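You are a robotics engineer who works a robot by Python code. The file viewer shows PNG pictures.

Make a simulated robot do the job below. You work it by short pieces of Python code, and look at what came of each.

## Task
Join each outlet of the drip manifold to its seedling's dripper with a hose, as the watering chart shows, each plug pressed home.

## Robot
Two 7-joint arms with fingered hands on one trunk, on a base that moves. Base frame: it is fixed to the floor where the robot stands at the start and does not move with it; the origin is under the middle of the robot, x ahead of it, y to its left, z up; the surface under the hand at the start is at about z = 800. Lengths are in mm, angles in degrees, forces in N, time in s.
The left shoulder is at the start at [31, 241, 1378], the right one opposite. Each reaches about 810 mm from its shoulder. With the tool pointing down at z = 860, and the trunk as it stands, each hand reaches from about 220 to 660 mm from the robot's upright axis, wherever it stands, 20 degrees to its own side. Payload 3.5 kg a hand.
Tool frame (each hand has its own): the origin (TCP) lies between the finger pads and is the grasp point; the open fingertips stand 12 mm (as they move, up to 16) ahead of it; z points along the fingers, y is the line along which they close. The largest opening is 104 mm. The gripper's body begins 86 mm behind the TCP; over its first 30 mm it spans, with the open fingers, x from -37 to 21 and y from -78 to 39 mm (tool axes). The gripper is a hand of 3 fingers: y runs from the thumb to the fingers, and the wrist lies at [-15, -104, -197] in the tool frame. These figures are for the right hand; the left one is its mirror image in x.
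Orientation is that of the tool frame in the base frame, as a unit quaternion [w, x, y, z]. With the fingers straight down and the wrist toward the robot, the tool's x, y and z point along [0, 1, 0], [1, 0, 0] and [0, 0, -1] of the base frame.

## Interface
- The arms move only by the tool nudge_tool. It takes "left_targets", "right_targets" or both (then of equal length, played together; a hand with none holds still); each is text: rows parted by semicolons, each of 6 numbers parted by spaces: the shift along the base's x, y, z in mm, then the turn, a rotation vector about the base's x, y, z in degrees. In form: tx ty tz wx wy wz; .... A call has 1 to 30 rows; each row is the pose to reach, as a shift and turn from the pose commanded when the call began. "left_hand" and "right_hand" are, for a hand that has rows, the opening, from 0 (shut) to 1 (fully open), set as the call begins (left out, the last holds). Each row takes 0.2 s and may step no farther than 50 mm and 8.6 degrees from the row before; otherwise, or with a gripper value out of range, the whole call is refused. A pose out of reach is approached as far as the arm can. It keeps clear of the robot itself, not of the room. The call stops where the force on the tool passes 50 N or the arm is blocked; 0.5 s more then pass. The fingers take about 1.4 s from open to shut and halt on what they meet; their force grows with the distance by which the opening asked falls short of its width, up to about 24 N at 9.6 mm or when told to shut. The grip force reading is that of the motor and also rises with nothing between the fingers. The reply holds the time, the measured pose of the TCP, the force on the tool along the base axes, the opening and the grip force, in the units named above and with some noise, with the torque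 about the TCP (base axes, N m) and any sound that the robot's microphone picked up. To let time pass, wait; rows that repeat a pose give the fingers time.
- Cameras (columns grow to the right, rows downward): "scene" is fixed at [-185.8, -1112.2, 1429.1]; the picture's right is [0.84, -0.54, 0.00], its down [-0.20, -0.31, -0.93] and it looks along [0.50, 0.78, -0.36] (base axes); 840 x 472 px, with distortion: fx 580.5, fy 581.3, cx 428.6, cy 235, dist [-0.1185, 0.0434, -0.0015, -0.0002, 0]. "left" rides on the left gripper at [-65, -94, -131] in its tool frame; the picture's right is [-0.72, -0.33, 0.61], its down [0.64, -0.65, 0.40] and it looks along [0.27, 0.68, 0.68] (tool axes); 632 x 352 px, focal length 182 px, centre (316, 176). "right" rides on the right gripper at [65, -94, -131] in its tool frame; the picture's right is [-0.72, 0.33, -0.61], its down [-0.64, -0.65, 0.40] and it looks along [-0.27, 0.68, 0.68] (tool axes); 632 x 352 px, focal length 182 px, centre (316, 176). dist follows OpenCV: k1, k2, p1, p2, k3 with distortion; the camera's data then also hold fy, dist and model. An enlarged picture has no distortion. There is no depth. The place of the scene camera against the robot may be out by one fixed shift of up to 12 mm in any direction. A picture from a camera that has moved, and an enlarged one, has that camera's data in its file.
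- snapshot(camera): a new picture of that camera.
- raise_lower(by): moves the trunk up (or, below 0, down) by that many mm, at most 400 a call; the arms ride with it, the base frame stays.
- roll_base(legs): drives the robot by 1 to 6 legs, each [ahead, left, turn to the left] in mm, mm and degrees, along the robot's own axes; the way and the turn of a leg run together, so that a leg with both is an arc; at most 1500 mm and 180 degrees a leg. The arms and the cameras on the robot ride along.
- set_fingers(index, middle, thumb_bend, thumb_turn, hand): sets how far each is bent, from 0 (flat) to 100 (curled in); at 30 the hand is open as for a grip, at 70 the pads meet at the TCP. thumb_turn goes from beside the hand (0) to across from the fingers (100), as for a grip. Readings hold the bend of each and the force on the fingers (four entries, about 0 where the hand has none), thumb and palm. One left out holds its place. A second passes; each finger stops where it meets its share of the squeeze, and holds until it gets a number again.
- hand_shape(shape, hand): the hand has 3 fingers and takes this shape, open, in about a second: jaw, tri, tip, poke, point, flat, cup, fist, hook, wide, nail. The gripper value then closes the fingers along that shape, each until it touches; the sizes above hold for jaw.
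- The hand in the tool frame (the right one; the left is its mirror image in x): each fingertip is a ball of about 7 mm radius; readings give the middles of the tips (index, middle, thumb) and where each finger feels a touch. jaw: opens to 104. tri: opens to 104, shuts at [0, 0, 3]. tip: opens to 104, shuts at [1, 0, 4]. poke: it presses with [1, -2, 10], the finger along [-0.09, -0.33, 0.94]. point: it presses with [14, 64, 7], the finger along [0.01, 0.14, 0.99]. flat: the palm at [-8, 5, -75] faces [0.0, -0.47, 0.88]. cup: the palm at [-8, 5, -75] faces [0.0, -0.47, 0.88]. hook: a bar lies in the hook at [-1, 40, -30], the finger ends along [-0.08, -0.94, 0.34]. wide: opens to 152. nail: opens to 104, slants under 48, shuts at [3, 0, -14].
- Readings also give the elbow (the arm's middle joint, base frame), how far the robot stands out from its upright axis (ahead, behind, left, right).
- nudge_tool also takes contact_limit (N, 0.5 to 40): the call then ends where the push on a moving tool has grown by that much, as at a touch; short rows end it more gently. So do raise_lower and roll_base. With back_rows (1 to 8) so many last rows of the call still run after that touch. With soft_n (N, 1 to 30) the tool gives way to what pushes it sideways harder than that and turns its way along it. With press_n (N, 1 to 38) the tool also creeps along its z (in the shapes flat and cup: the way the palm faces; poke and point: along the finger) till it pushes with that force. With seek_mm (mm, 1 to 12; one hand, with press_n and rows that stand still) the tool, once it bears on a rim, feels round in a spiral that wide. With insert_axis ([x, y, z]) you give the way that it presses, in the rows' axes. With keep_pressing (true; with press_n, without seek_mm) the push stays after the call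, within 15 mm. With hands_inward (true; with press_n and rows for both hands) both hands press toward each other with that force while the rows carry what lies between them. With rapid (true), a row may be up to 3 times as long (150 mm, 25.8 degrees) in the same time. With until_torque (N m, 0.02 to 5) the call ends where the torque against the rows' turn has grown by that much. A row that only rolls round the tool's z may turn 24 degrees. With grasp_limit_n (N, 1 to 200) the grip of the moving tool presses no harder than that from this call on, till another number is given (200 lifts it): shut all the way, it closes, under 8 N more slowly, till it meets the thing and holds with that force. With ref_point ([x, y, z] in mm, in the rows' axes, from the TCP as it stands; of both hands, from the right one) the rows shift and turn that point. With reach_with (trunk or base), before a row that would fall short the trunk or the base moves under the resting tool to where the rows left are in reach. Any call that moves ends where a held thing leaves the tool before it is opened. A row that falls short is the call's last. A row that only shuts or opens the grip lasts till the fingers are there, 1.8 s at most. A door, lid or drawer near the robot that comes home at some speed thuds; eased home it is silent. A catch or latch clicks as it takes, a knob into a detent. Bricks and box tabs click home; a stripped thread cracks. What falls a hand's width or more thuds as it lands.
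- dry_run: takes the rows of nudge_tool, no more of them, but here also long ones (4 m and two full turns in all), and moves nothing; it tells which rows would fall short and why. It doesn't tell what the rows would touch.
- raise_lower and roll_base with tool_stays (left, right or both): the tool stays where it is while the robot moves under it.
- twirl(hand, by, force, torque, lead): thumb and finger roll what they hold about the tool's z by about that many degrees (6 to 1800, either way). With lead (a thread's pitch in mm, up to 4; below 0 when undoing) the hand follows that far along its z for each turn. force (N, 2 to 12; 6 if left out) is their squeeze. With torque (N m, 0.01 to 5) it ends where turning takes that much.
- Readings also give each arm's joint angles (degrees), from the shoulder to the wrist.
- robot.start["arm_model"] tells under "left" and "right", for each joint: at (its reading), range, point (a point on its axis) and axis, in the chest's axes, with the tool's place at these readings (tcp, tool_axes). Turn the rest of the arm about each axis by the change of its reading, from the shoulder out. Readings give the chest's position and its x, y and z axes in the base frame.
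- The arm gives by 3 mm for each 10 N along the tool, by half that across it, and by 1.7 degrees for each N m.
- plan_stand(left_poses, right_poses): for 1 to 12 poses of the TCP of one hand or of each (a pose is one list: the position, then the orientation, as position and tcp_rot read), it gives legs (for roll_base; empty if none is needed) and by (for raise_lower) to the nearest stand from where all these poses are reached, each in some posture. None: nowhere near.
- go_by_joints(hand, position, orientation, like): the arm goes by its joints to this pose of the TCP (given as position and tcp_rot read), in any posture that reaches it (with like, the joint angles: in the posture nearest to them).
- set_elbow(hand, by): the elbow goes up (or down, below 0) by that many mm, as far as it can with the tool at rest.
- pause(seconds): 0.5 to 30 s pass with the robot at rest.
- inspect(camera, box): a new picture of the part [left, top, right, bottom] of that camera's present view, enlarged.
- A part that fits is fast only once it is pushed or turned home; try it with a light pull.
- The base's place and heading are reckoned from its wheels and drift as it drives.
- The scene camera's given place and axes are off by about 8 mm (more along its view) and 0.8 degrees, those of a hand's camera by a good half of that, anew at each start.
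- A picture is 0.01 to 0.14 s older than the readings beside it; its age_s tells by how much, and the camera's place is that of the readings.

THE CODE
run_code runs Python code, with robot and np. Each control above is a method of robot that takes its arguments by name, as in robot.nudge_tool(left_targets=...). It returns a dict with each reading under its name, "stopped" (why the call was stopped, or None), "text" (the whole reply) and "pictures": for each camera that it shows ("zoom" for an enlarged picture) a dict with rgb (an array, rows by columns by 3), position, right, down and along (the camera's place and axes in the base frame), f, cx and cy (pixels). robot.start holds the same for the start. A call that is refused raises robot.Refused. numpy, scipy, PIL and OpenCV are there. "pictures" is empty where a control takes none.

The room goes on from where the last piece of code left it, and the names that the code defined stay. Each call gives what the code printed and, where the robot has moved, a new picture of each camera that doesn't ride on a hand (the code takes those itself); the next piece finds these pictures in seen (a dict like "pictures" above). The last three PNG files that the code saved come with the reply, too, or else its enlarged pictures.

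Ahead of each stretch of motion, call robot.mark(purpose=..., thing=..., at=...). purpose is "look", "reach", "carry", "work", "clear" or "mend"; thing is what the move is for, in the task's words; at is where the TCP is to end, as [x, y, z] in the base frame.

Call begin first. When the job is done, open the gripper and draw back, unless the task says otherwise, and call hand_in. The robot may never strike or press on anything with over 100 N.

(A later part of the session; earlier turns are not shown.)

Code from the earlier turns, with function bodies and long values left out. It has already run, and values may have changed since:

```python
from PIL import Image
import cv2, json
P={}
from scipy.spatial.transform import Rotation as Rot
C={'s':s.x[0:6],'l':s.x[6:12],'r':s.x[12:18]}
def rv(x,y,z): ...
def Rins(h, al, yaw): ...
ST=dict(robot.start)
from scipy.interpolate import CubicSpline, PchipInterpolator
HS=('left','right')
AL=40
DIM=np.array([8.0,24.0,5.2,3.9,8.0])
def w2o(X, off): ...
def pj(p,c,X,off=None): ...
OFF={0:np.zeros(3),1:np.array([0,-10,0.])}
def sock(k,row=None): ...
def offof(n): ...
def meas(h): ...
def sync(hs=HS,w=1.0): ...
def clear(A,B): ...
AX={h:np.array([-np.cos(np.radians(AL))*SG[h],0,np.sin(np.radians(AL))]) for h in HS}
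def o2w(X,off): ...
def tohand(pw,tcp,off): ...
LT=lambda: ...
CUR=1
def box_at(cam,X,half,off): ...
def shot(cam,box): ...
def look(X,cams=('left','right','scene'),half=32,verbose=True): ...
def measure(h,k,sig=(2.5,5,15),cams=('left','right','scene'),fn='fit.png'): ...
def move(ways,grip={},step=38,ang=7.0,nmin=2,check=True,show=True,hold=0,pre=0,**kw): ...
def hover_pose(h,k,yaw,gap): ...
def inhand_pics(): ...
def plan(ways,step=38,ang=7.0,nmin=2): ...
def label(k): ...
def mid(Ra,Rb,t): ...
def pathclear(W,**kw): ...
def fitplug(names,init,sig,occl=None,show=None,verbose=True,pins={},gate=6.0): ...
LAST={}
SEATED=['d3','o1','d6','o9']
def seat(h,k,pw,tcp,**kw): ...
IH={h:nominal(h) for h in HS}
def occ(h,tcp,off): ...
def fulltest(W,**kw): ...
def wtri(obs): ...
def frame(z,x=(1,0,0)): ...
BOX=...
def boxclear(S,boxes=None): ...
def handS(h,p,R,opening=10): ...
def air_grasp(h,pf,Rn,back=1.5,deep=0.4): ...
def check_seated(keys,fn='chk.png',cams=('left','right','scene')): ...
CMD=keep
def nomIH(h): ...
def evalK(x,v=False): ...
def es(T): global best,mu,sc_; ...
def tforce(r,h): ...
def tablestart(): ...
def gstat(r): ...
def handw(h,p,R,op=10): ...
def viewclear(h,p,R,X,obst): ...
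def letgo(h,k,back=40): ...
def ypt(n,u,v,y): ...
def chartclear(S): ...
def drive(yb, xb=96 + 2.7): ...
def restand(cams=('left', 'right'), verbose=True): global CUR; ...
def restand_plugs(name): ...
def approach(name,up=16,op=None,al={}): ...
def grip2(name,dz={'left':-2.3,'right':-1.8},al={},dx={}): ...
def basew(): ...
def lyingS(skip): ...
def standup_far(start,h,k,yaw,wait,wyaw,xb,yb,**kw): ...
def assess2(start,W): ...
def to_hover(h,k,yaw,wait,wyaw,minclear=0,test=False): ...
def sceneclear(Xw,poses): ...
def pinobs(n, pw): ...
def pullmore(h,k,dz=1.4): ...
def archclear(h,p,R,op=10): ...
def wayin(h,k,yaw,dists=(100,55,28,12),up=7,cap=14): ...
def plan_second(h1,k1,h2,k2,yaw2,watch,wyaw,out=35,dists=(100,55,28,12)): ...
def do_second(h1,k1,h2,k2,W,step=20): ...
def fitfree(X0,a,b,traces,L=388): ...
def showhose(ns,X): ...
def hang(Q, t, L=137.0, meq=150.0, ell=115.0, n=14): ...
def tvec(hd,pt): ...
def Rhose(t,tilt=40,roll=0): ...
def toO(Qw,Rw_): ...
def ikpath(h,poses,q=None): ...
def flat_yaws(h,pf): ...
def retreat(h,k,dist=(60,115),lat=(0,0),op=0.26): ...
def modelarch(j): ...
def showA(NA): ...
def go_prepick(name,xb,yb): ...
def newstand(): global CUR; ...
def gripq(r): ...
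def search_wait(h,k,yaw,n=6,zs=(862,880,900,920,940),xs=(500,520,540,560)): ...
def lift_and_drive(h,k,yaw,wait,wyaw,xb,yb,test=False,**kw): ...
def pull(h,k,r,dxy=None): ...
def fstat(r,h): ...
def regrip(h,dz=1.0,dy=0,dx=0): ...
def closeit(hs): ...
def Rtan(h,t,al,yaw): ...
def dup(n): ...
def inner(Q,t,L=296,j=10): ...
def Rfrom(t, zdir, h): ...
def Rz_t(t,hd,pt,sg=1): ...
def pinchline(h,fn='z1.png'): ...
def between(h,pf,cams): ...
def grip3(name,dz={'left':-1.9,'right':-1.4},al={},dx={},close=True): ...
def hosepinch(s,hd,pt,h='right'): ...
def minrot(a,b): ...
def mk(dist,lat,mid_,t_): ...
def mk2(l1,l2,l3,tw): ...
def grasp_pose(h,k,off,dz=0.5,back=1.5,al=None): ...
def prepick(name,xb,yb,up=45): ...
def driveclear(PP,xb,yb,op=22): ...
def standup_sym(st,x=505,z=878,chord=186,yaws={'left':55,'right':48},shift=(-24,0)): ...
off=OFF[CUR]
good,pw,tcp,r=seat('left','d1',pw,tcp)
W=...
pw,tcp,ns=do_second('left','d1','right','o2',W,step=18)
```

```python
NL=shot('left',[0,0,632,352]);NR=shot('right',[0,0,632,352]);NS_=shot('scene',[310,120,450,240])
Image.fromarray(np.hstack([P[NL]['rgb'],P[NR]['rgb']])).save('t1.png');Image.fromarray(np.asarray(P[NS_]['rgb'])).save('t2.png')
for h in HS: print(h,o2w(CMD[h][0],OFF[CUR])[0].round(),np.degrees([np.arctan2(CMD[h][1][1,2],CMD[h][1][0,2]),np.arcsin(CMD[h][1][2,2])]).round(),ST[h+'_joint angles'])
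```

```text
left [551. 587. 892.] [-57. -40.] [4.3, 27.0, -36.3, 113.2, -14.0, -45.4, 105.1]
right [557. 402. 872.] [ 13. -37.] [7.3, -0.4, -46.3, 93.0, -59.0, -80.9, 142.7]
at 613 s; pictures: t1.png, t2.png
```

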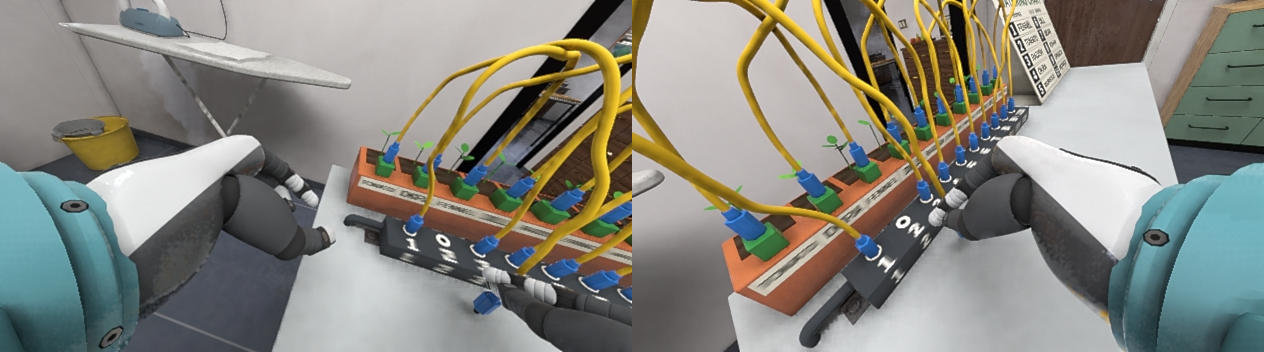

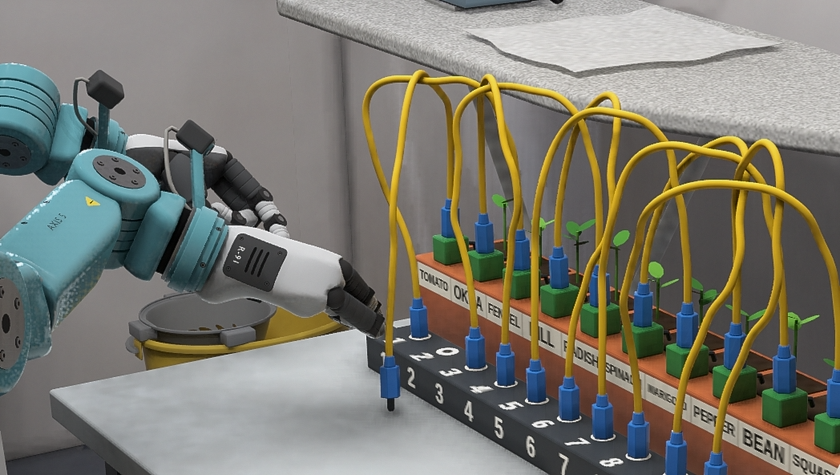

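```python
c_,e=wtri([(NL,487,302),(NS_,390,380)]);print(c_.round(1),e)
ns_=look(c_,half=36);best=[]
for ro in (0,15,30,45):
    Rg=frame(np.array([0,0,-1.]))@rv(0,0,ro);pf=fitplug(ns_,(c_,Rg),(5,10,30),occ('right',meas('right'),OFF[CUR]),verbose=False,gate=6);best.append((LAST['cost'],ro,pf));print(ro,round(LAST['cost'],1),pf[0].round(1),pf[1][:,2].round(2),flat_yaws('right',pf))
pf=min(best,key=lambda t:t[0])[2];pf=fitplug(ns_,pf,(5,10,30),occ('right',meas('right'),OFF[CUR]),show=['fit.png',pf[0]],gate=4);print(pf[0].round(1),pf[1][:,2].round(2),flat_yaws('right',pf))
a=sock('d1')+[0,0,32];b=pf[0]-pf[1][:,2]*20
trs={NL:[(398,138),(420,105),(450,76),(490,60),(540,46),(580,42),(605,52),(612,80),(603,130),(598,165),(602,185),(580,215),(550,245),(525,268)],NS_:[(450,198),(452,150),(448,110),(435,88),(420,73),(410,88),(404,125),(397,190),(393,260),(390,350)]}
XH=fitfree(np.array([a,a+[0,0,60],[660,490,1040],[620,450,1055],[575,400,1000],[560,380,920],b]),a,b,trs,L=400);print(XH[::2].round().astype(int).tolist());showhose([NL,NR,NS_],XH)
```

```text
[556.4 382.1 828.1] [np.float64(0.2), np.float64(0.2)]
 reg left [0.1, 0.1, -0.1, -0.0, 0.0, 0.0] 2 0.03
 reg right [-0.7, 0.3, -0.2, -0.1, -0.2, 0.0] 2 0.13
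 reg scene [-0.1, -0.0, -0.0, 0.0, -0.0, -0.0] 1 0.0
0 6.3 [555.8 382.  827.1] [-0.1  -0.12 -0.99] [43, -17]
15 6.2 [555.8 382.  827.1] [-0.1  -0.12 -0.99] [43, -17]
30 6.3 [555.8 382.  827.1] [-0.1  -0.12 -0.99] [43, -17]
45 6.7 [555.8 382.  827.1] [-0.1  -0.12 -0.99] [43, -17]
 fit d [ 0. -0. -0. -0.  0. -0.] sd [0.1 0.1 0.1 0.6 0.5 1.9] cost 5.7 [('l1589', 90), ('s1601', 90)]
[555.8 382.  827.1] [-0.1  -0.12 -0.99] [43, -17]
cost 27.98533184427196 len 402.05179074754824
[[684, 511, 925], [687, 510, 950], [686, 507, 975], [681, 501, 999], [668, 491, 1019], [652, 477, 1033], [637, 462, 1045], [620, 443, 1047], [607, 430, 1032], [597, 421, 1010], [588, 410, 990], [578, 400, 969], [573, 395, 945], [569, 393, 921], [565, 390, 896], [562, 387, 871], [558, 384, 847]]
at 613 s; pictures: fit.png, t1.png, t2.png
```

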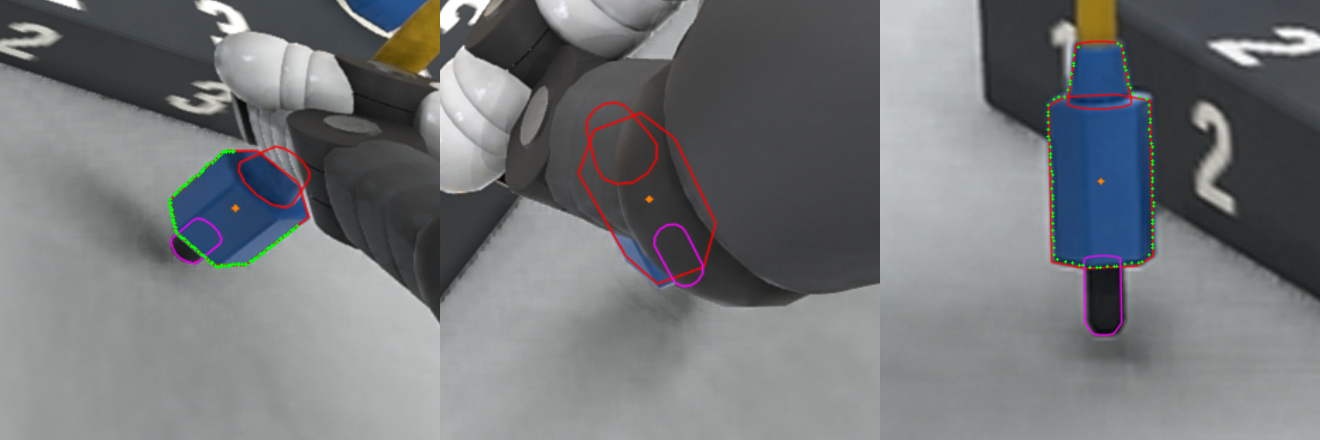

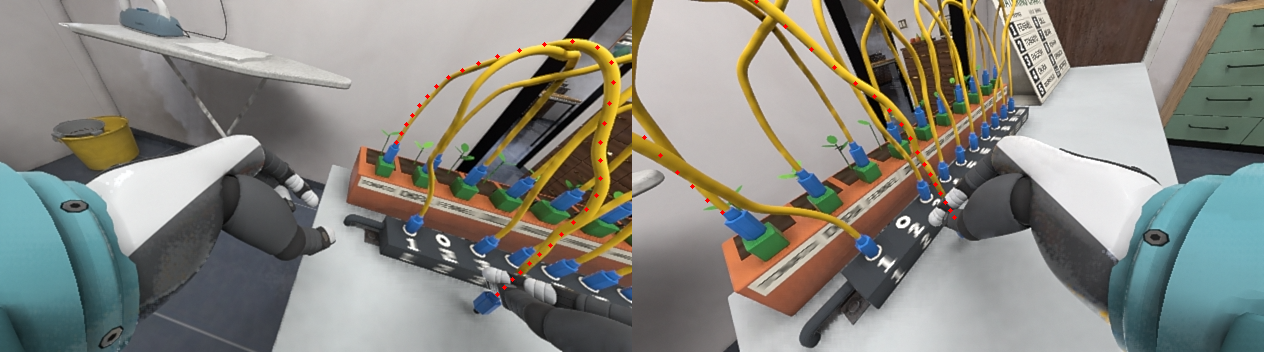

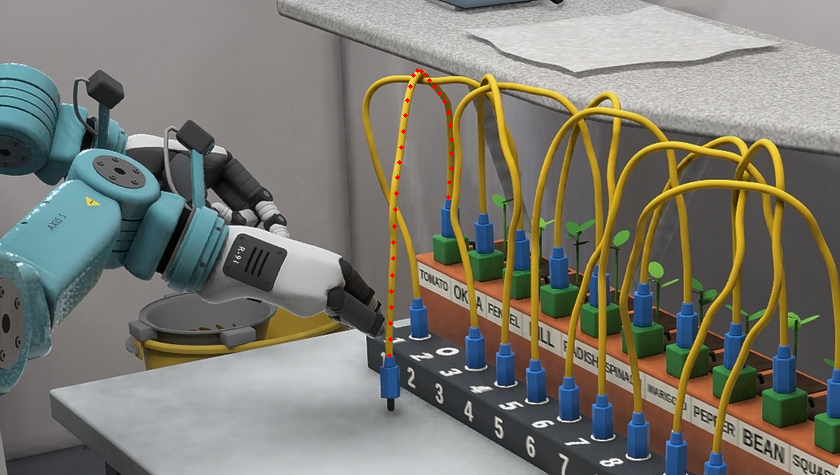

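```python
off=OFF[CUR];XD=CubicSpline(np.arange(33),XH)(np.linspace(0,32,161));HO=np.c_[XD,np.full(161,2.5)];PLG=np.array([np.r_[pf[0]+pf[1][:,2]*d,8] for d in (-10,0,10)])
cr=CMD['right'];cl=CMD['left'];print('now hose clr',clear(handw('right',*cr,2),HO))
Rw=rv(0,0,off[2])@Rins('left',AL,58);wp=w2o([520,595,872],off)[0]
for y in (-17,43):
    g=air_grasp('right',pf,rv(0,0,off[2])@Rins('right',AL,y));ao=rv(0,0,off[2])@pf[1][:,2];lat=g[1][:,2]-ao*(g[1][:,2]@ao);lat/=np.linalg.norm(lat)
    b1=cr[0]+rv(0,0,off[2])@[-30,2,0];pre_=(g[0]-lat*30-ao*4,g[1])
    W={'right':[(b1,cr[1]),(pre_[0]-lat*8+[0,0,12],mid(cr[1],g[1],0.75)),pre_,g],'left':[cl,(wp,Rw),(wp,Rw),(wp,Rw)]}
    o=pathclear(W);rows=plan(W,8,3)['right'];S=[handw('right',*q,22) for q in rows]
    print(y,fulltest(W,step=12,ang=5)[:200],ikpath('right',rows)[-1].round(),'hose',[round(clear(s,HO)) for s in S],'low',round(min((s[:,2]-s[:,3]).min() for s in S)),'box',round(min(boxclear(s,BOX[:2]) for s in S)))
    print(viewclear('left',wp,Rw,w2o(pf[0],off)[0],[handS('right',*g,22)]),sceneclear(pf[0],{'right':g}))
for y in (-10,-5,0,5):
    p,R=hover_pose('right','o2',y,7);print(y,round(archclear('right',p,R)),round(clear(handS('right',p,R),handS('left',wp,Rw,26))),ikpath('right',[cr,(p,R)])[-1].round(),viewclear('left',wp,Rw,w2o(sock('o2')+[0,0,8],off)[0],[handS('right',p,R)]),sceneclear(sock('o2')+[0,0,8],{'right':(p,R)}))
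```

```text
now hose clr -4.383028784063384
 clearance {'right': (np.float64(58.2), 3, [560.0, 378.0, 872.0]), 'left': (np.float64(125.0), 1, [562.0, 563.0, 892.0]), 'hands': 19}
-17 right hand would fall short: row 10, 11, 12, 13, 14 (row 10: the arm would meet the robot's body; short by 10.0 mm and 5.0 degrees; the last pose is in reach with the trunk moved by -50.0 mm; with rea [  21.  -22.  -34.   52.  -67. -101.  163.] hose [-9, -4, 5, 12, 16, 19, 21, 23, 25, 26, 27, 28, 29, 30, 30, 29, 26, 23, 20, 16, 14, 14] low 818 box 18
(47, 314, [-20]) {'right': -2}
 clearance {'right': (np.float64(53.3), 3, [560.0, 356.0, 831.0]), 'left': (np.float64(125.0), 1, [562.0, 563.0, 892.0]), 'hands': 60}
43 every row is in reach [  9.  19. -47. 102. -32. -64. 121.] hose [-9, -4, 6, 13, 16, 15, 15, 16, 20, 25, 29, 30, 31, 31, 29, 27, 24, 20, 17, 15, 14] low 820 box 10
(47, 314, [6]) {'right': -1}
-10 15 34 [ 28. -22. -34.  49. -68. -92. 164.] (38, 328, [-26]) {'right': 17}
-5 17 35 [ 25. -19. -37.  57. -66. -90. 159.] (38, 328, [-23]) {'right': 17}
0 14 40 [ 22. -15. -39.  64. -65. -87. 155.] (38, 328, [-7]) {'right': 18}
5 12 49 [ 20. -11. -41.  69. -63. -84. 152.] (38, 328, [9]) {'right': 16}
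at 613 s; pictures: scene
```

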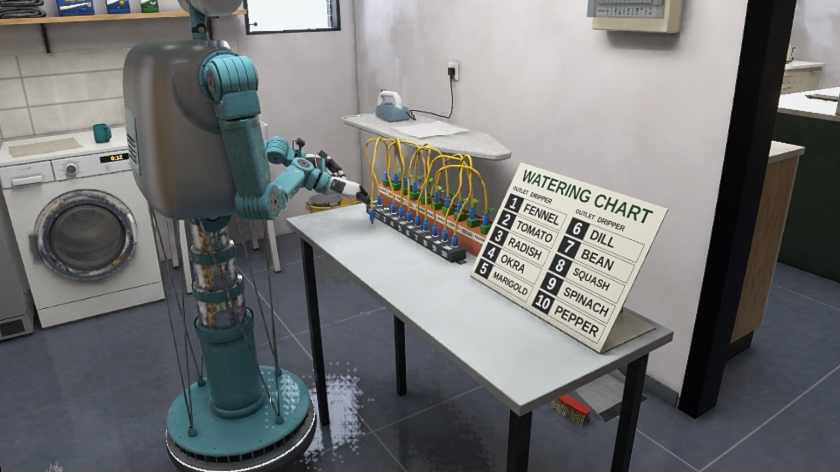

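```python
p,R=hover_pose('right','o2',16,7);hc=clear(handS('right',p,R),handS('left',*cl,26));vw=viewclear('left',*cl,w2o(sock('o2')+[0,0,8],off)[0],[handS('right',p,R)]);print('left staying',round(hc),vw)
g=air_grasp('right',pf,rv(0,0,off[2])@Rins('right',AL,43));lat=g[1][:,2]-ao*(g[1][:,2]@ao);lat/=np.linalg.norm(lat);pre_=(g[0]-lat*28-ao*3,g[1])
W={'right':[(b1,cr[1]),(pre_[0]-lat*10+[0,0,16],mid(cr[1],g[1],0.7)),pre_]}
if hc<25 or vw[2][0]<2: W['left']=[cl,(cl[0]+0.6*(wp-cl[0]),mid(cl[1],Rw,0.6)),(wp,Rw)]
t_=fulltest(W,step=12,ang=5);assert 'short' not in t_
robot.mark(purpose='mend',thing='hanging plug of the hose for outlet 2',at=g[0].round().tolist())
r=move(W,grip={'right':0.22},step=12,ang=5,show=False);gstat(r);sync(w=0.5)
ns_=look(pf[0],half=40);pf=fitplug(ns_,pf,(10,10,30),occ('right',meas('right'),OFF[CUR]),gate=14,verbose=False);pf=fitplug(ns_,pf,(5,10,30),occ('right',meas('right'),OFF[CUR]),show=['fit.png',pf[0]],gate=4);print(pf[0].round(1),pf[1][:,2].round(2),flat_yaws('right',pf))
```

```text
left staying 72 (39, 313, [7])
  [('l', [561.2, 563.3, 891.0], 0.0, 0.0, None, [-0.2, -0.5, 0.5]), ('r', [541.2, 339.3, 837.2], 0.1, 0.0, None, [0.0, -0.9, -0.2])]
 reg left [0.1, 0.1, -0.1, -0.0, 0.0, 0.0] 2 0.03
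 reg right [-0.4, -0.6, -0.2, 0.1, -0.1, 0.1] 1 0.24
 reg scene [-0.0, 0.0, -0.0, -0.0, -0.0, -0.0] 1 0.0
 fit d [ 0. -0. -0.  0.  0. -0.] sd [0.1 0.1 0.1 0.4 0.5 1.6] cost 13.6 [('l1602', 90), ('r1608', 90), ('s1614', 36)]
[555.5 383.5 827.1] [-0.1  -0.12 -0.99] [44, -16]
at 616 s; pictures: scene, fit.png
```

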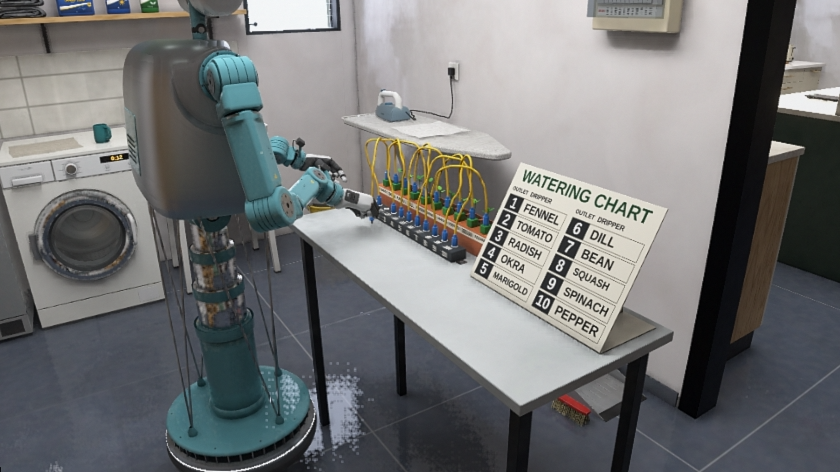

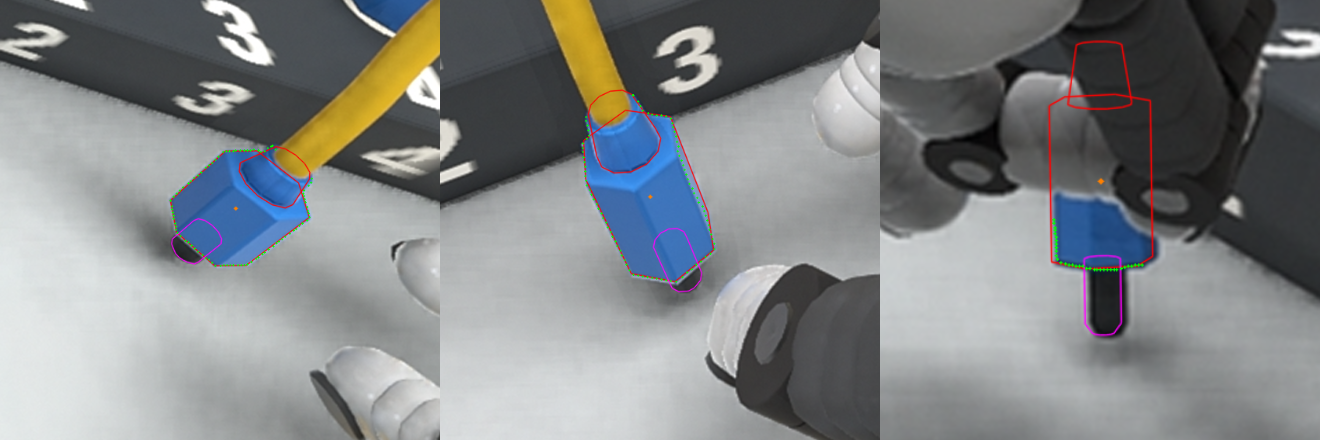

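```python
g=air_grasp('right',pf,rv(0,0,off[2])@Rins('right',AL,44))
r=move({'right':[g]},step=7,ang=4,show=False);gstat(r);sync(w=0.5)
pf=between('right',pf,('left','right','scene'))
ih=tohand(pf,(np.array(ST['right_position']),meas('right')[1]),OFF[CUR]);T=np.array(ST['right_fingertips']);dd=ih[0]-(T[0]+T[2])/2;print('by reading',dd@AX['right'],dd@np.array([0.643,0,0.766]),dd[1],CMD['right'][0],meas('right')[0])
```

```text
[('l', [561.3, 563.2, 890.9], 0.0, 0.1, None, [-0.6, 0.4, -0.2]), ('r', [561.9, 359.3, 831.1], 0.0, 0.0, None, [0.2, 0.3, 0.3])]
 fit d [ 0.2 -0.1  0.1 -0.5  1.5  0.8] sd [0.1 0.1 0.1 0.4 0.6 1.3] cost 16.1 [('l1615', 90), ('r1621', 90), ('s1627', 70)]
[-2.9 -1.1  3.2] [[ 0.34 -0.55 -0.76]
 [ 0.86  0.5   0.03]
 [ 0.37 -0.67  0.65]] [[ -0.2  17.7   4.1]
 [ -8.9  -1.9 -47. ]
 [  0.5 -18.6   2.4]]
along 2.4 outward -2.0 y -0.6
by reading 1.869946772940364 -1.8721765738126865 -0.2870446805824656 [561.03570205 358.61309662 831.70032829] [562.26420706 359.19375469 831.56384621]
at 617 s; pictures: scene, fit.png
```

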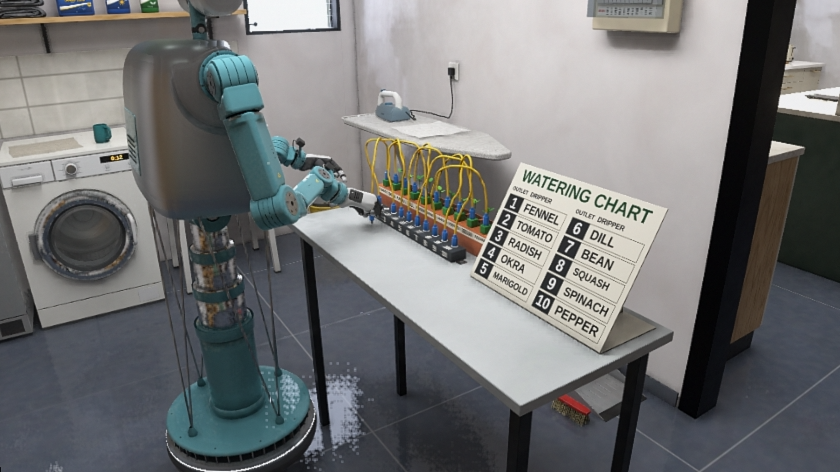

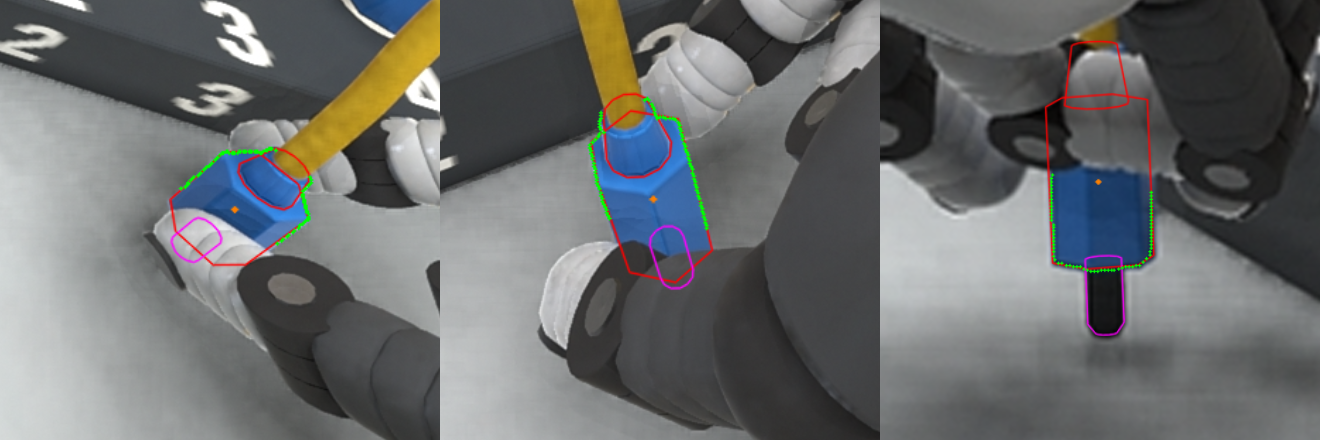

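```python
Rr=CMD['right'][1];sh=Rr@(AX['right']*0.3+np.array([0.643,0,0.766])*(-1.7)+[0,-0.4,0])
r=move({'right':[(CMD['right'][0]+sh,Rr)]},step=4,show=False);gstat(r);sync(w=0.5)
pf=between('right',pf,('left','right','scene'))
ih=tohand(pf,meas('right'),OFF[CUR]);T=np.array(ST['right_fingertips']);dd=ih[0]-(T[0]+T[2])/2;ow=dd@np.array([0.643,0,0.766]);al_=dd@AX['right']
if -1.6<ow<0.9 and -0.5<al_<4.5:
    q=closeit(['right']);inhand_pics()
```

```text
[('l', [561.3, 563.3, 890.9], 0.0, 0.1, None, [-0.2, 0.4, -0.3]), ('r', [560.6, 357.8, 832.1], 0.0, 0.0, None, [0.0, -0.2, 0.3])]
 fit d [ 0.  -0.   0.   0.1 -0.2 -0.7] sd [0.1 0.1 0.1 0.4 0.5 1.2] cost 14.5 [('l1628', 90), ('r1634', 90), ('s1640', 70)]
[-2.  -1.3  5.1] [[ 0.35 -0.55 -0.76]
 [ 0.86  0.52  0.02]
 [ 0.38 -0.66  0.65]] [[ -0.2  17.7   4.1]
 [ -8.9  -1.9 -47. ]
 [  0.5 -18.6   2.4]]
along 2.8 outward 0.0 y -0.8
 grip [('left', 27.3, 0.1, 0.0, [0.4, 19.9, 4.1], [-0.2, -22.7, 3.4]), ('right', 12.6, 20.5, 20.5, [0.9, 12.4, 3.1], [-1.2, -12.1, 1.6])]
  [('l', [561.3, 563.3, 890.9], 0.1, 0.0, None, [-0.5, -0.1, 0.0]), ('r', [560.6, 357.9, 832.2], 20.5, 20.5, [[0.8, 8.0, 4.4], None, [-0.4, -7.4, 2.8]], [0.3, 0.2, 0.5])]
 quality {'left': False, 'right': False} [[59.0, 93.0, 60.0, 100.0], [67.0, 99.0, 65.0, 100.0]]
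at 620 s; pictures: scene, fit.png, ih.png
```

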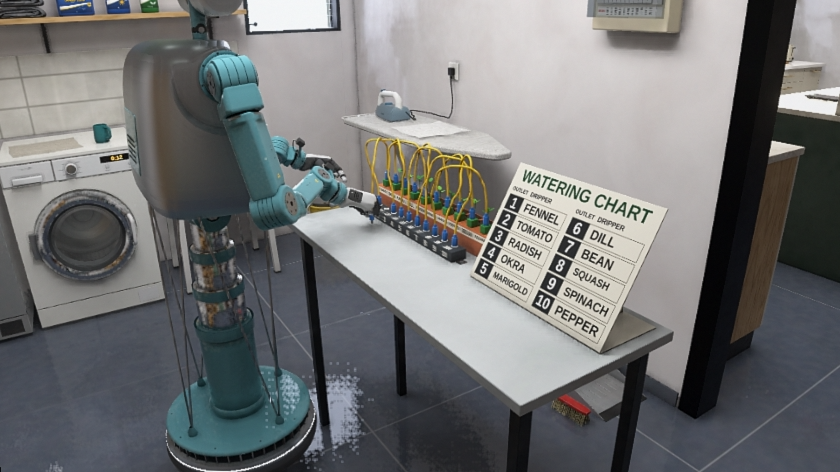

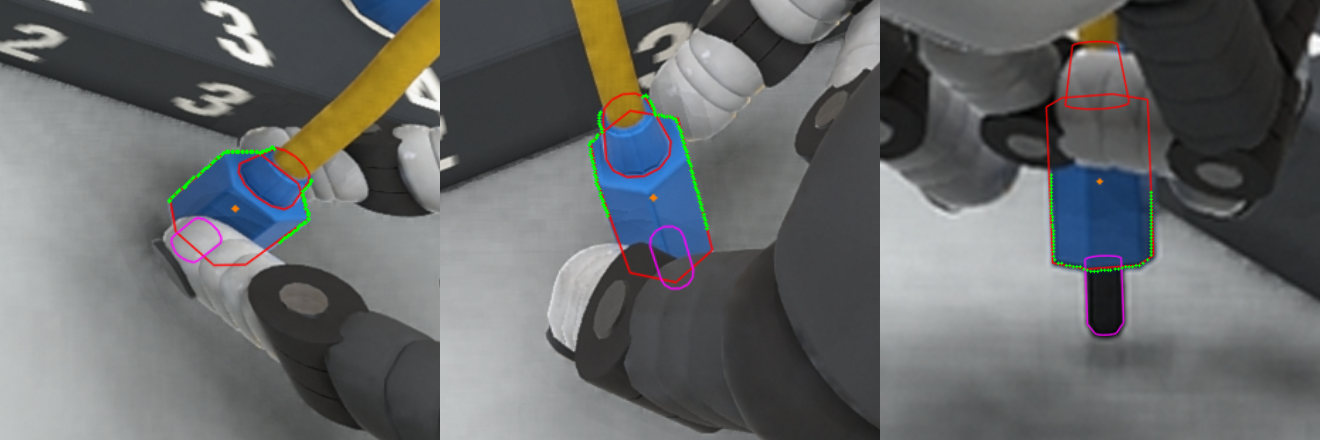

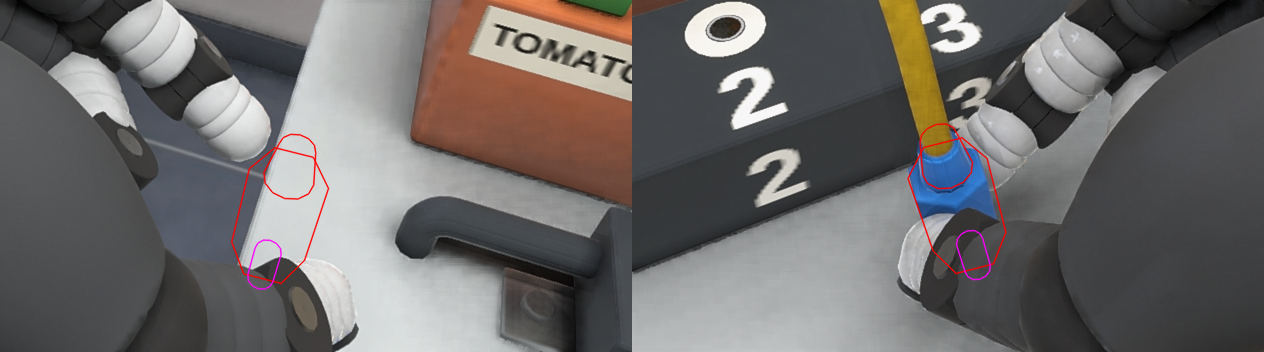

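```python
ns_=look(pf[0],half=30,verbose=False);res=[]
for ro in (-25,-12,0,12,25):
    p2=fitplug(ns_,(pf[0],pf[1]@rv(0,0,ro)),(3,5,20),occ('right',meas('right'),OFF[CUR]),verbose=False,gate=4);ih=tohand(p2,meas('right'),OFF[CUR])
    rel=Rot.from_matrix(pf[1].T@p2[1]).as_rotvec()*57.3;res.append((LAST['cost'],p2));print(ro,round(LAST['cost'],1),rel.round(1),ih[0].round(1))
p2=fitplug(ns_,min(res,key=lambda t:t[0])[1],(3,5,20),occ('right',meas('right'),OFF[CUR]),show=['fit.png',pf[0]],gate=4)
Image.fromarray(np.hstack([np.asarray(P[n]['rgb']) for n in ns_[:2]])).save('z1.png')
```

```text
-25 17.5 [ 0.6 -0.2 -3. ] [-1.2 -1.5  4.9]
-12 17.0 [ 0.6 -0.2 -2.9] [-1.2 -1.5  4.9]
0 16.9 [ 0.6 -0.2 -2.8] [-1.2 -1.5  4.9]
12 17.2 [ 0.7 -0.3 -2.7] [-1.2 -1.5  4.9]
25 17.9 [ 0.7 -0.3 -2.6] [-1.2 -1.5  4.9]
 fit d [ 0.  0.  0.  0. -0. -0.] sd [0.1 0.1 0.1 0.4 0.5 1.4] cost 16.8 [('l1643', 90), ('r1649', 90), ('s1655', 55)]
at 620 s; pictures: fit.png, z1.png
```

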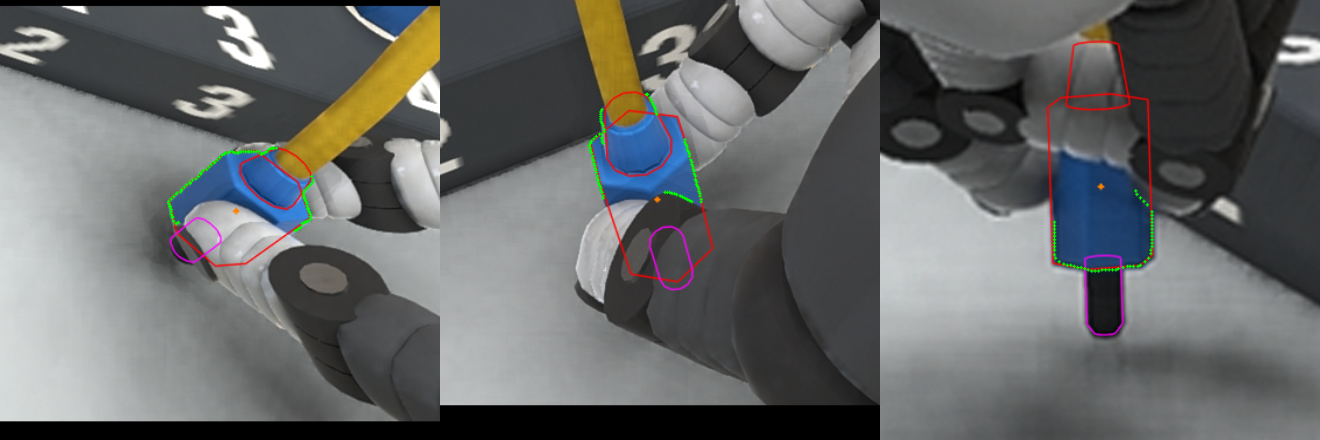

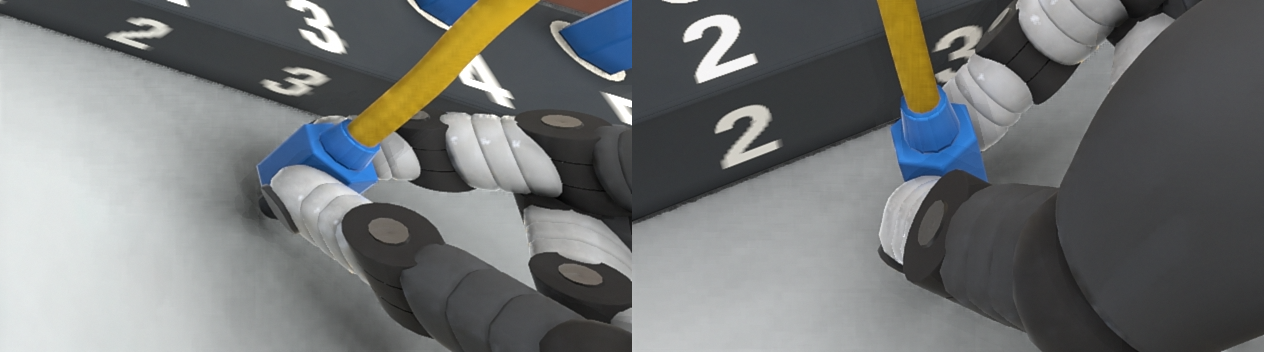

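```python
IH['right']=tohand(p2,meas('right'),OFF[CUR]);w2=wayin('right','o2',18,dists=(30,12));cr=CMD['right']
m=cr[0]+(w2[0][0]-cr[0])*[0.2,0.25,0.92]
W={'right':[(m,mid(cr[1],w2[0][1],0.5))]+w2};pathclear({**W,'left':[CMD['left']]*4})
rows=plan(W,6,2)['right'];print('box',round(min(boxclear(handw('right',*q),BOX[:2]) for q in rows)),'pin',round(min(boxclear(np.r_[o2w(q[0]+q[1]@(IH['right'][0]+IH['right'][1][:,2]*(LT()-2.7)),off)[0],2.7][None],BOX[:2]) for q in rows),1))
t_=fulltest(W,step=10,ang=3.5);print(t_);assert 'short' not in t_
robot.mark(purpose='carry',thing='hose plug to '+label('o2'),at=w2[-1][0].round().tolist())
r=move(W,step=10,ang=3.5,show=False);gstat(r);sync(w=0.5)
if not r['bad']: pw,tcp,ns=measure('right','o2')
```

```text
s 30 lat 0 clr 23;  s 12 lat -4 clr 15;
 clearance {'right': (np.float64(4.4), 3, [627.0, 384.0, 865.0]), 'left': (np.float64(125.0), 1, [562.0, 563.0, 892.0]), 'hands': 75}
box 14 pin 6.9
every row is in reach
  [('l', [561.3, 563.4, 890.9], 0.1, 0.0, None, [-1.0, -0.3, 0.0]), ('r', [626.1, 385.6, 864.4], 20.2, 20.1, [[0.9, 7.5, 2.8], None, [-0.2, -7.4, 3.4]], [0.0, -0.6, -0.3])]
 reg left [0.0, 0.0, 0.0, 0.0, 0.0, 0.0] 0 0.0
 reg right [0.0, 0.0, 0.0, 0.0, 0.0, 0.0] 0 0.0
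 reg scene [0.1, -0.1, 0.0, 0.0, 0.0, 0.0] 1 0.0
 fit d [ 1.6 -1.3  0.1 -0.8 -1.3  7.7] sd [0.2 0.2 0.1 0.5 1.4 1.9] cost 20.4 [('l1656', 90), ('r1662', 90), ('s1668', 27)]
 tip-socket [-0.25  0.12  7.69] axis tilt [-1.3  0.2]
 in hand [-0.4  0.2  5.6] [-0.771  0.001  0.637] tcp [625.9 385.2 865.1] cmd [626.6 384.5 864.8]
at 623 s; pictures: scene, fit.png
```

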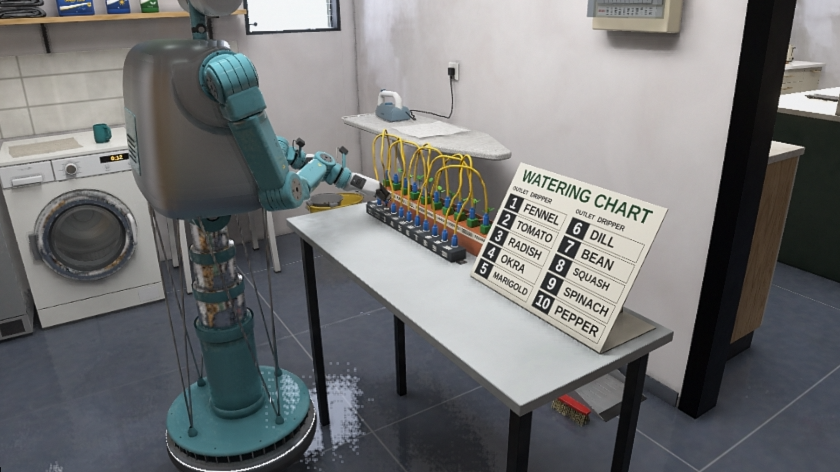

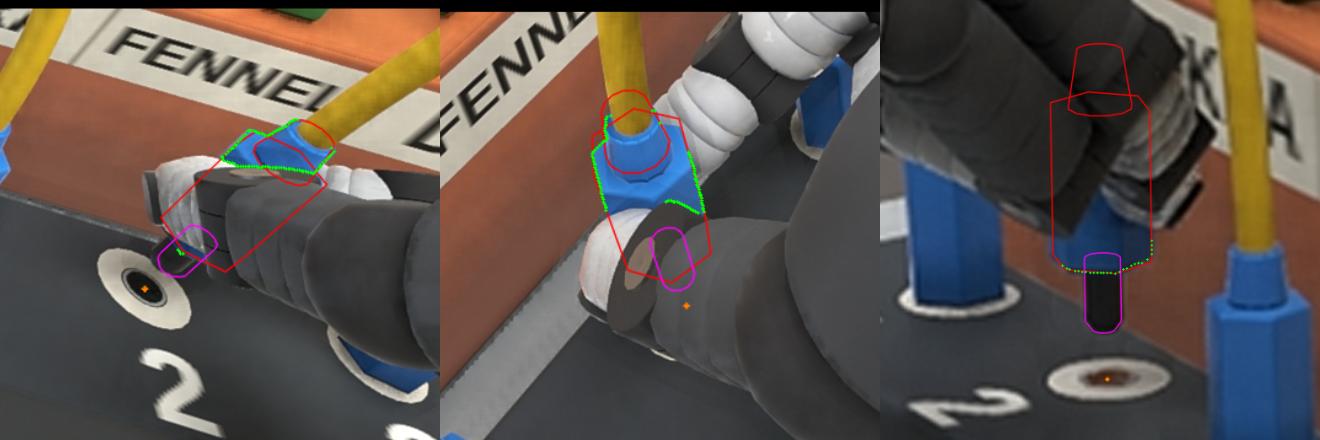

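```python
good,pw,tcp,r=seat('right','o2',pw,tcp);gstat(r)
```

```text
! heard: snap
 press right o2 snap True F [-1.1, -4.2, 18.2] z 844.3 cmd 834.6 None
 pull F [-0.8, -0.4, -1.8] z 846.1 []
 reg left [0.0, 0.0, 0.0, 0.0, 0.0, 0.0] 0 0.0
 reg right [0.0, 0.0, 0.0, 0.0, 0.0, 0.0] 0 0.0
 reg scene [0.0, 0.0, 0.0, 0.0, 0.0, 0.0] 0 0.0
 fit d [ 0.3  0.5  0.9  0.5 -1.9 -1. ] sd [0.2 0.1 0.1 0.5 1.2 1.6] cost 14.2 [('l1669', 90), ('r1675', 90), ('s1681', 18)]
 tip-socket [ -0.32   0.55 -10.47] axis tilt [-1.4  1.8]
 in hand [ 0.5 -0.2  5.4] [-0.775 -0.032  0.631] tcp [625.5 384.6 846. ] cmd [625.8 384.7 847.2]
 SEATED
  [('l', [562.6, 563.0, 889.8], 0.1, 0.1, None, [-0.2, 0.5, -0.8]), ('r', [625.4, 385.5, 846.1], 21.5, 20.4, [[0.5, 7.8, 3.9], None, [1.1, -6.6, 3.1]], [-0.8, -0.4, -1.8])]
at 627 s; pictures: scene, fit.png
```

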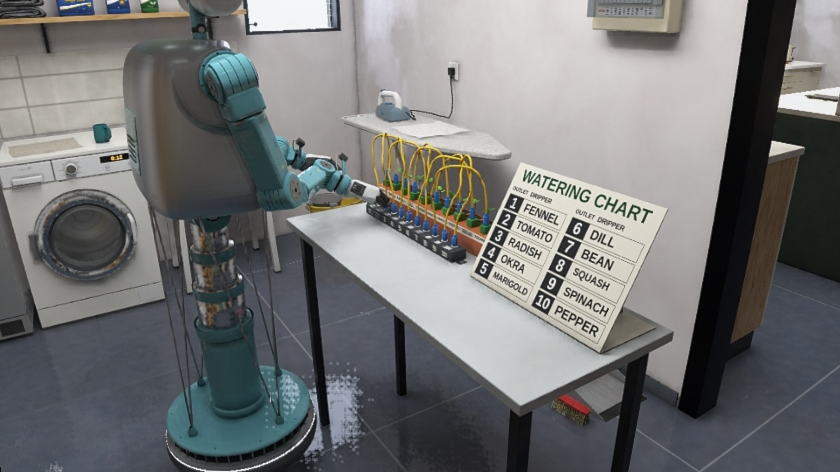

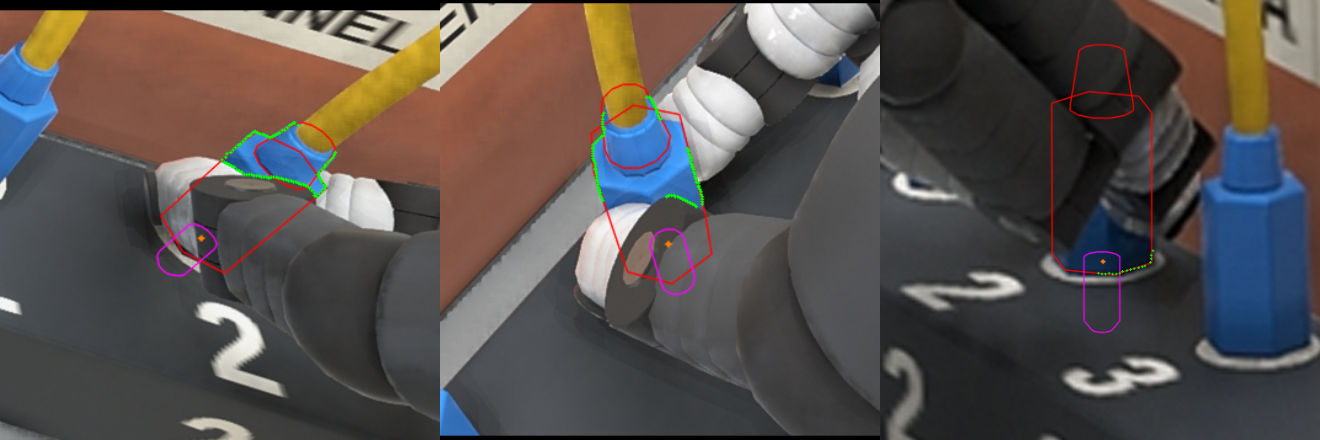

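```python
retreat('right','o2',dist=(60,135),lat=(2,8),op=0.22)
print(sorted(SEATED),len(SEATED))
NA=[shot('left',[0,0,632,352]),shot('right',[0,0,632,352]),shot('scene',[355,125,505,270])]
Image.fromarray(np.hstack([P[NA[0]]['rgb'],P[NA[1]]['rgb']])).save('t1.png');Image.fromarray(np.asarray(P[NA[2]]['rgb'])).save('t2.png')
```

```text
clearance {'right': (np.float64(9.5), 3, [624.0, 384.0, 849.0]), 'left': (np.float64(125.0), 1, [562.0, 563.0, 891.0]), 'hands': 83}
every row is in reach
  [('l', [562.6, 563.1, 889.5], 0.0, 0.1, None, [0.5, 0.3, -0.1]), ('r', [498.6, 337.0, 869.6], 0.0, 0.0, None, [-0.5, 0.3, 0.3])]
['d1', 'd10', 'd2', 'd3', 'd4', 'd5', 'd6', 'd7', 'd8', 'd9', 'o1', 'o10', 'o2', 'o3', 'o4', 'o5', 'o6', 'o7', 'o8', 'o9'] 20
at 631 s; pictures: scene, t1.png, t2.png
```

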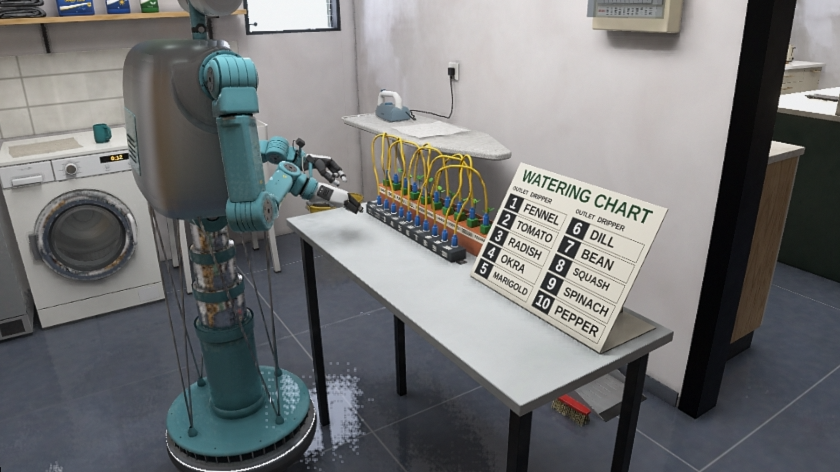

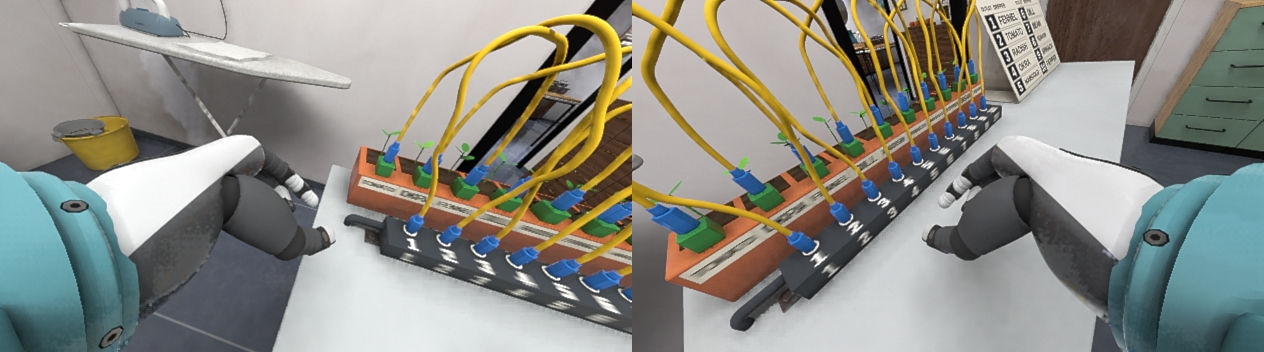

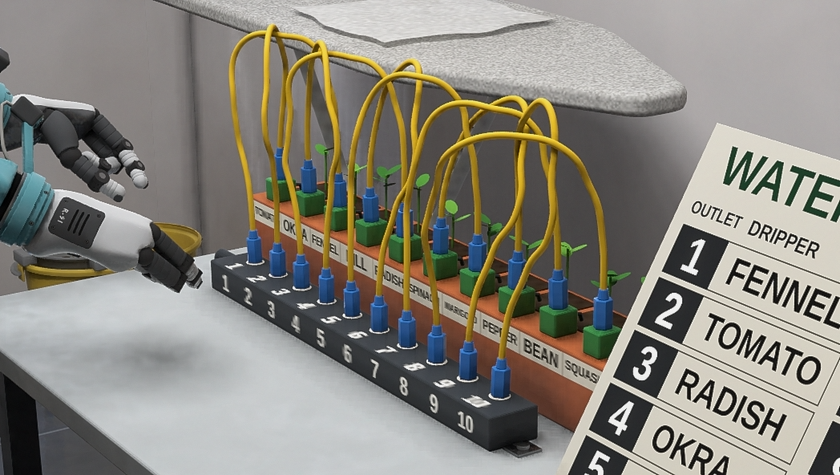

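```python
keys=['o%d'%i for i in range(1,11)]+['d%d'%i for i in range(1,11)]
tiles=[];out={}
for k in keys:
    c0=sock(k)+[0,0,DIM[1]/2+0.5];n=shot('scene',box_at('scene',c0,26,OFF[CUR]));p=P[n];c=p.get('c',C['s'])
    im=np.asarray(p['rgb']).astype(np.uint8).copy();uv=pj(p,c,np.array([sock(k),sock(k)+[0,0,DIM[1]+DIM[4]]]),offof(n));m=uv.mean(0);hh=int(abs(uv[0,1]-uv[1,1])*0.85)
    for u in uv: cv2.line(im,(int(u[0]-hh*0.5),int(u[1])),(int(u[0]-hh*0.36),int(u[1])),(255,0,0),1)
    t_=Image.fromarray(im).crop((int(m[0]-hh*0.55),int(m[1]-hh),int(m[0]+hh*0.55),int(m[1]+hh))).resize((132,240),Image.LANCZOS);tiles.append(np.asarray(t_))
    try:
        best=min(((fitplug([n],(c0,np.diag([1.,-1,-1])@rv(0,0,ro)),(np.array([0.3,0.3,3]),1.0,30),None,verbose=False,gate=3),LAST['cost']) for ro in (0,20,40)),key=lambda t:t[1])
    except Exception as e:
        best=min(((fitplug([n],(c0,np.diag([1.,-1,-1])@rv(0,0,ro)),(1.5,1.0,30),None,verbose=False,gate=3),LAST['cost']) for ro in (0,20,40)),key=lambda t:t[1])
    pf=best[0];out[k]=round(float((pf[0]+pf[1][:,2]*LT()-sock(k))[2]),1)
print(out,DIM)
Image.fromarray(np.vstack([np.hstack(tiles[:10]),np.hstack(tiles[10:])])).save('all.png')
_=check_seated(['o1','o2','o3','o4','d1','d2','d3'])
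n=shot('scene',[465,160,670,355]);Image.fromarray(np.asarray(P[n]['rgb'])).save('chart.png')
```

```text
{'o1': -9.9, 'o2': -10.6, 'o3': -9.8, 'o4': -10.5, 'o5': -10.0, 'o6': -10.3, 'o7': -10.3, 'o8': -10.2, 'o9': -10.1, 'o10': -10.2, 'd1': -10.9, 'd2': -10.7, 'd3': -10.6, 'd4': -10.7, 'd5': -10.5, 'd6': -10.7, 'd7': -10.6, 'd8': -10.2, 'd9': -10.4, 'd10': -10.4} [ 7.54178917 23.18945826  4.74452629  3.37334985  8.5581356 ]
o1 tip [  0.   -0.  -10.4] tilt [-0.4 -2.8] views 3 cost 24
o2 tip [ -0.    0.3 -10.6] tilt [-0.2  0.9] views 3 cost 26
o3 tip [-0.3  0.  -9.9] tilt [-0.4 -0. ] views 3 cost 24
o4 tip [ -0.2  -0.1 -10.5] tilt [-0.3  0.6] views 3 cost 29
d1 tip [  2.2   0.  -10.8] tilt [2.3 1.3] views 3 cost 35
d2 tip [  0.3   0.4 -10.8] tilt [0.8 0.2] views 3 cost 34
d3 tip [  0.9  -0.6 -10.4] tilt [ 1.8 -0.8] views 3 cost 30
at 631 s; pictures: all.png, chk.png, chart.png
```

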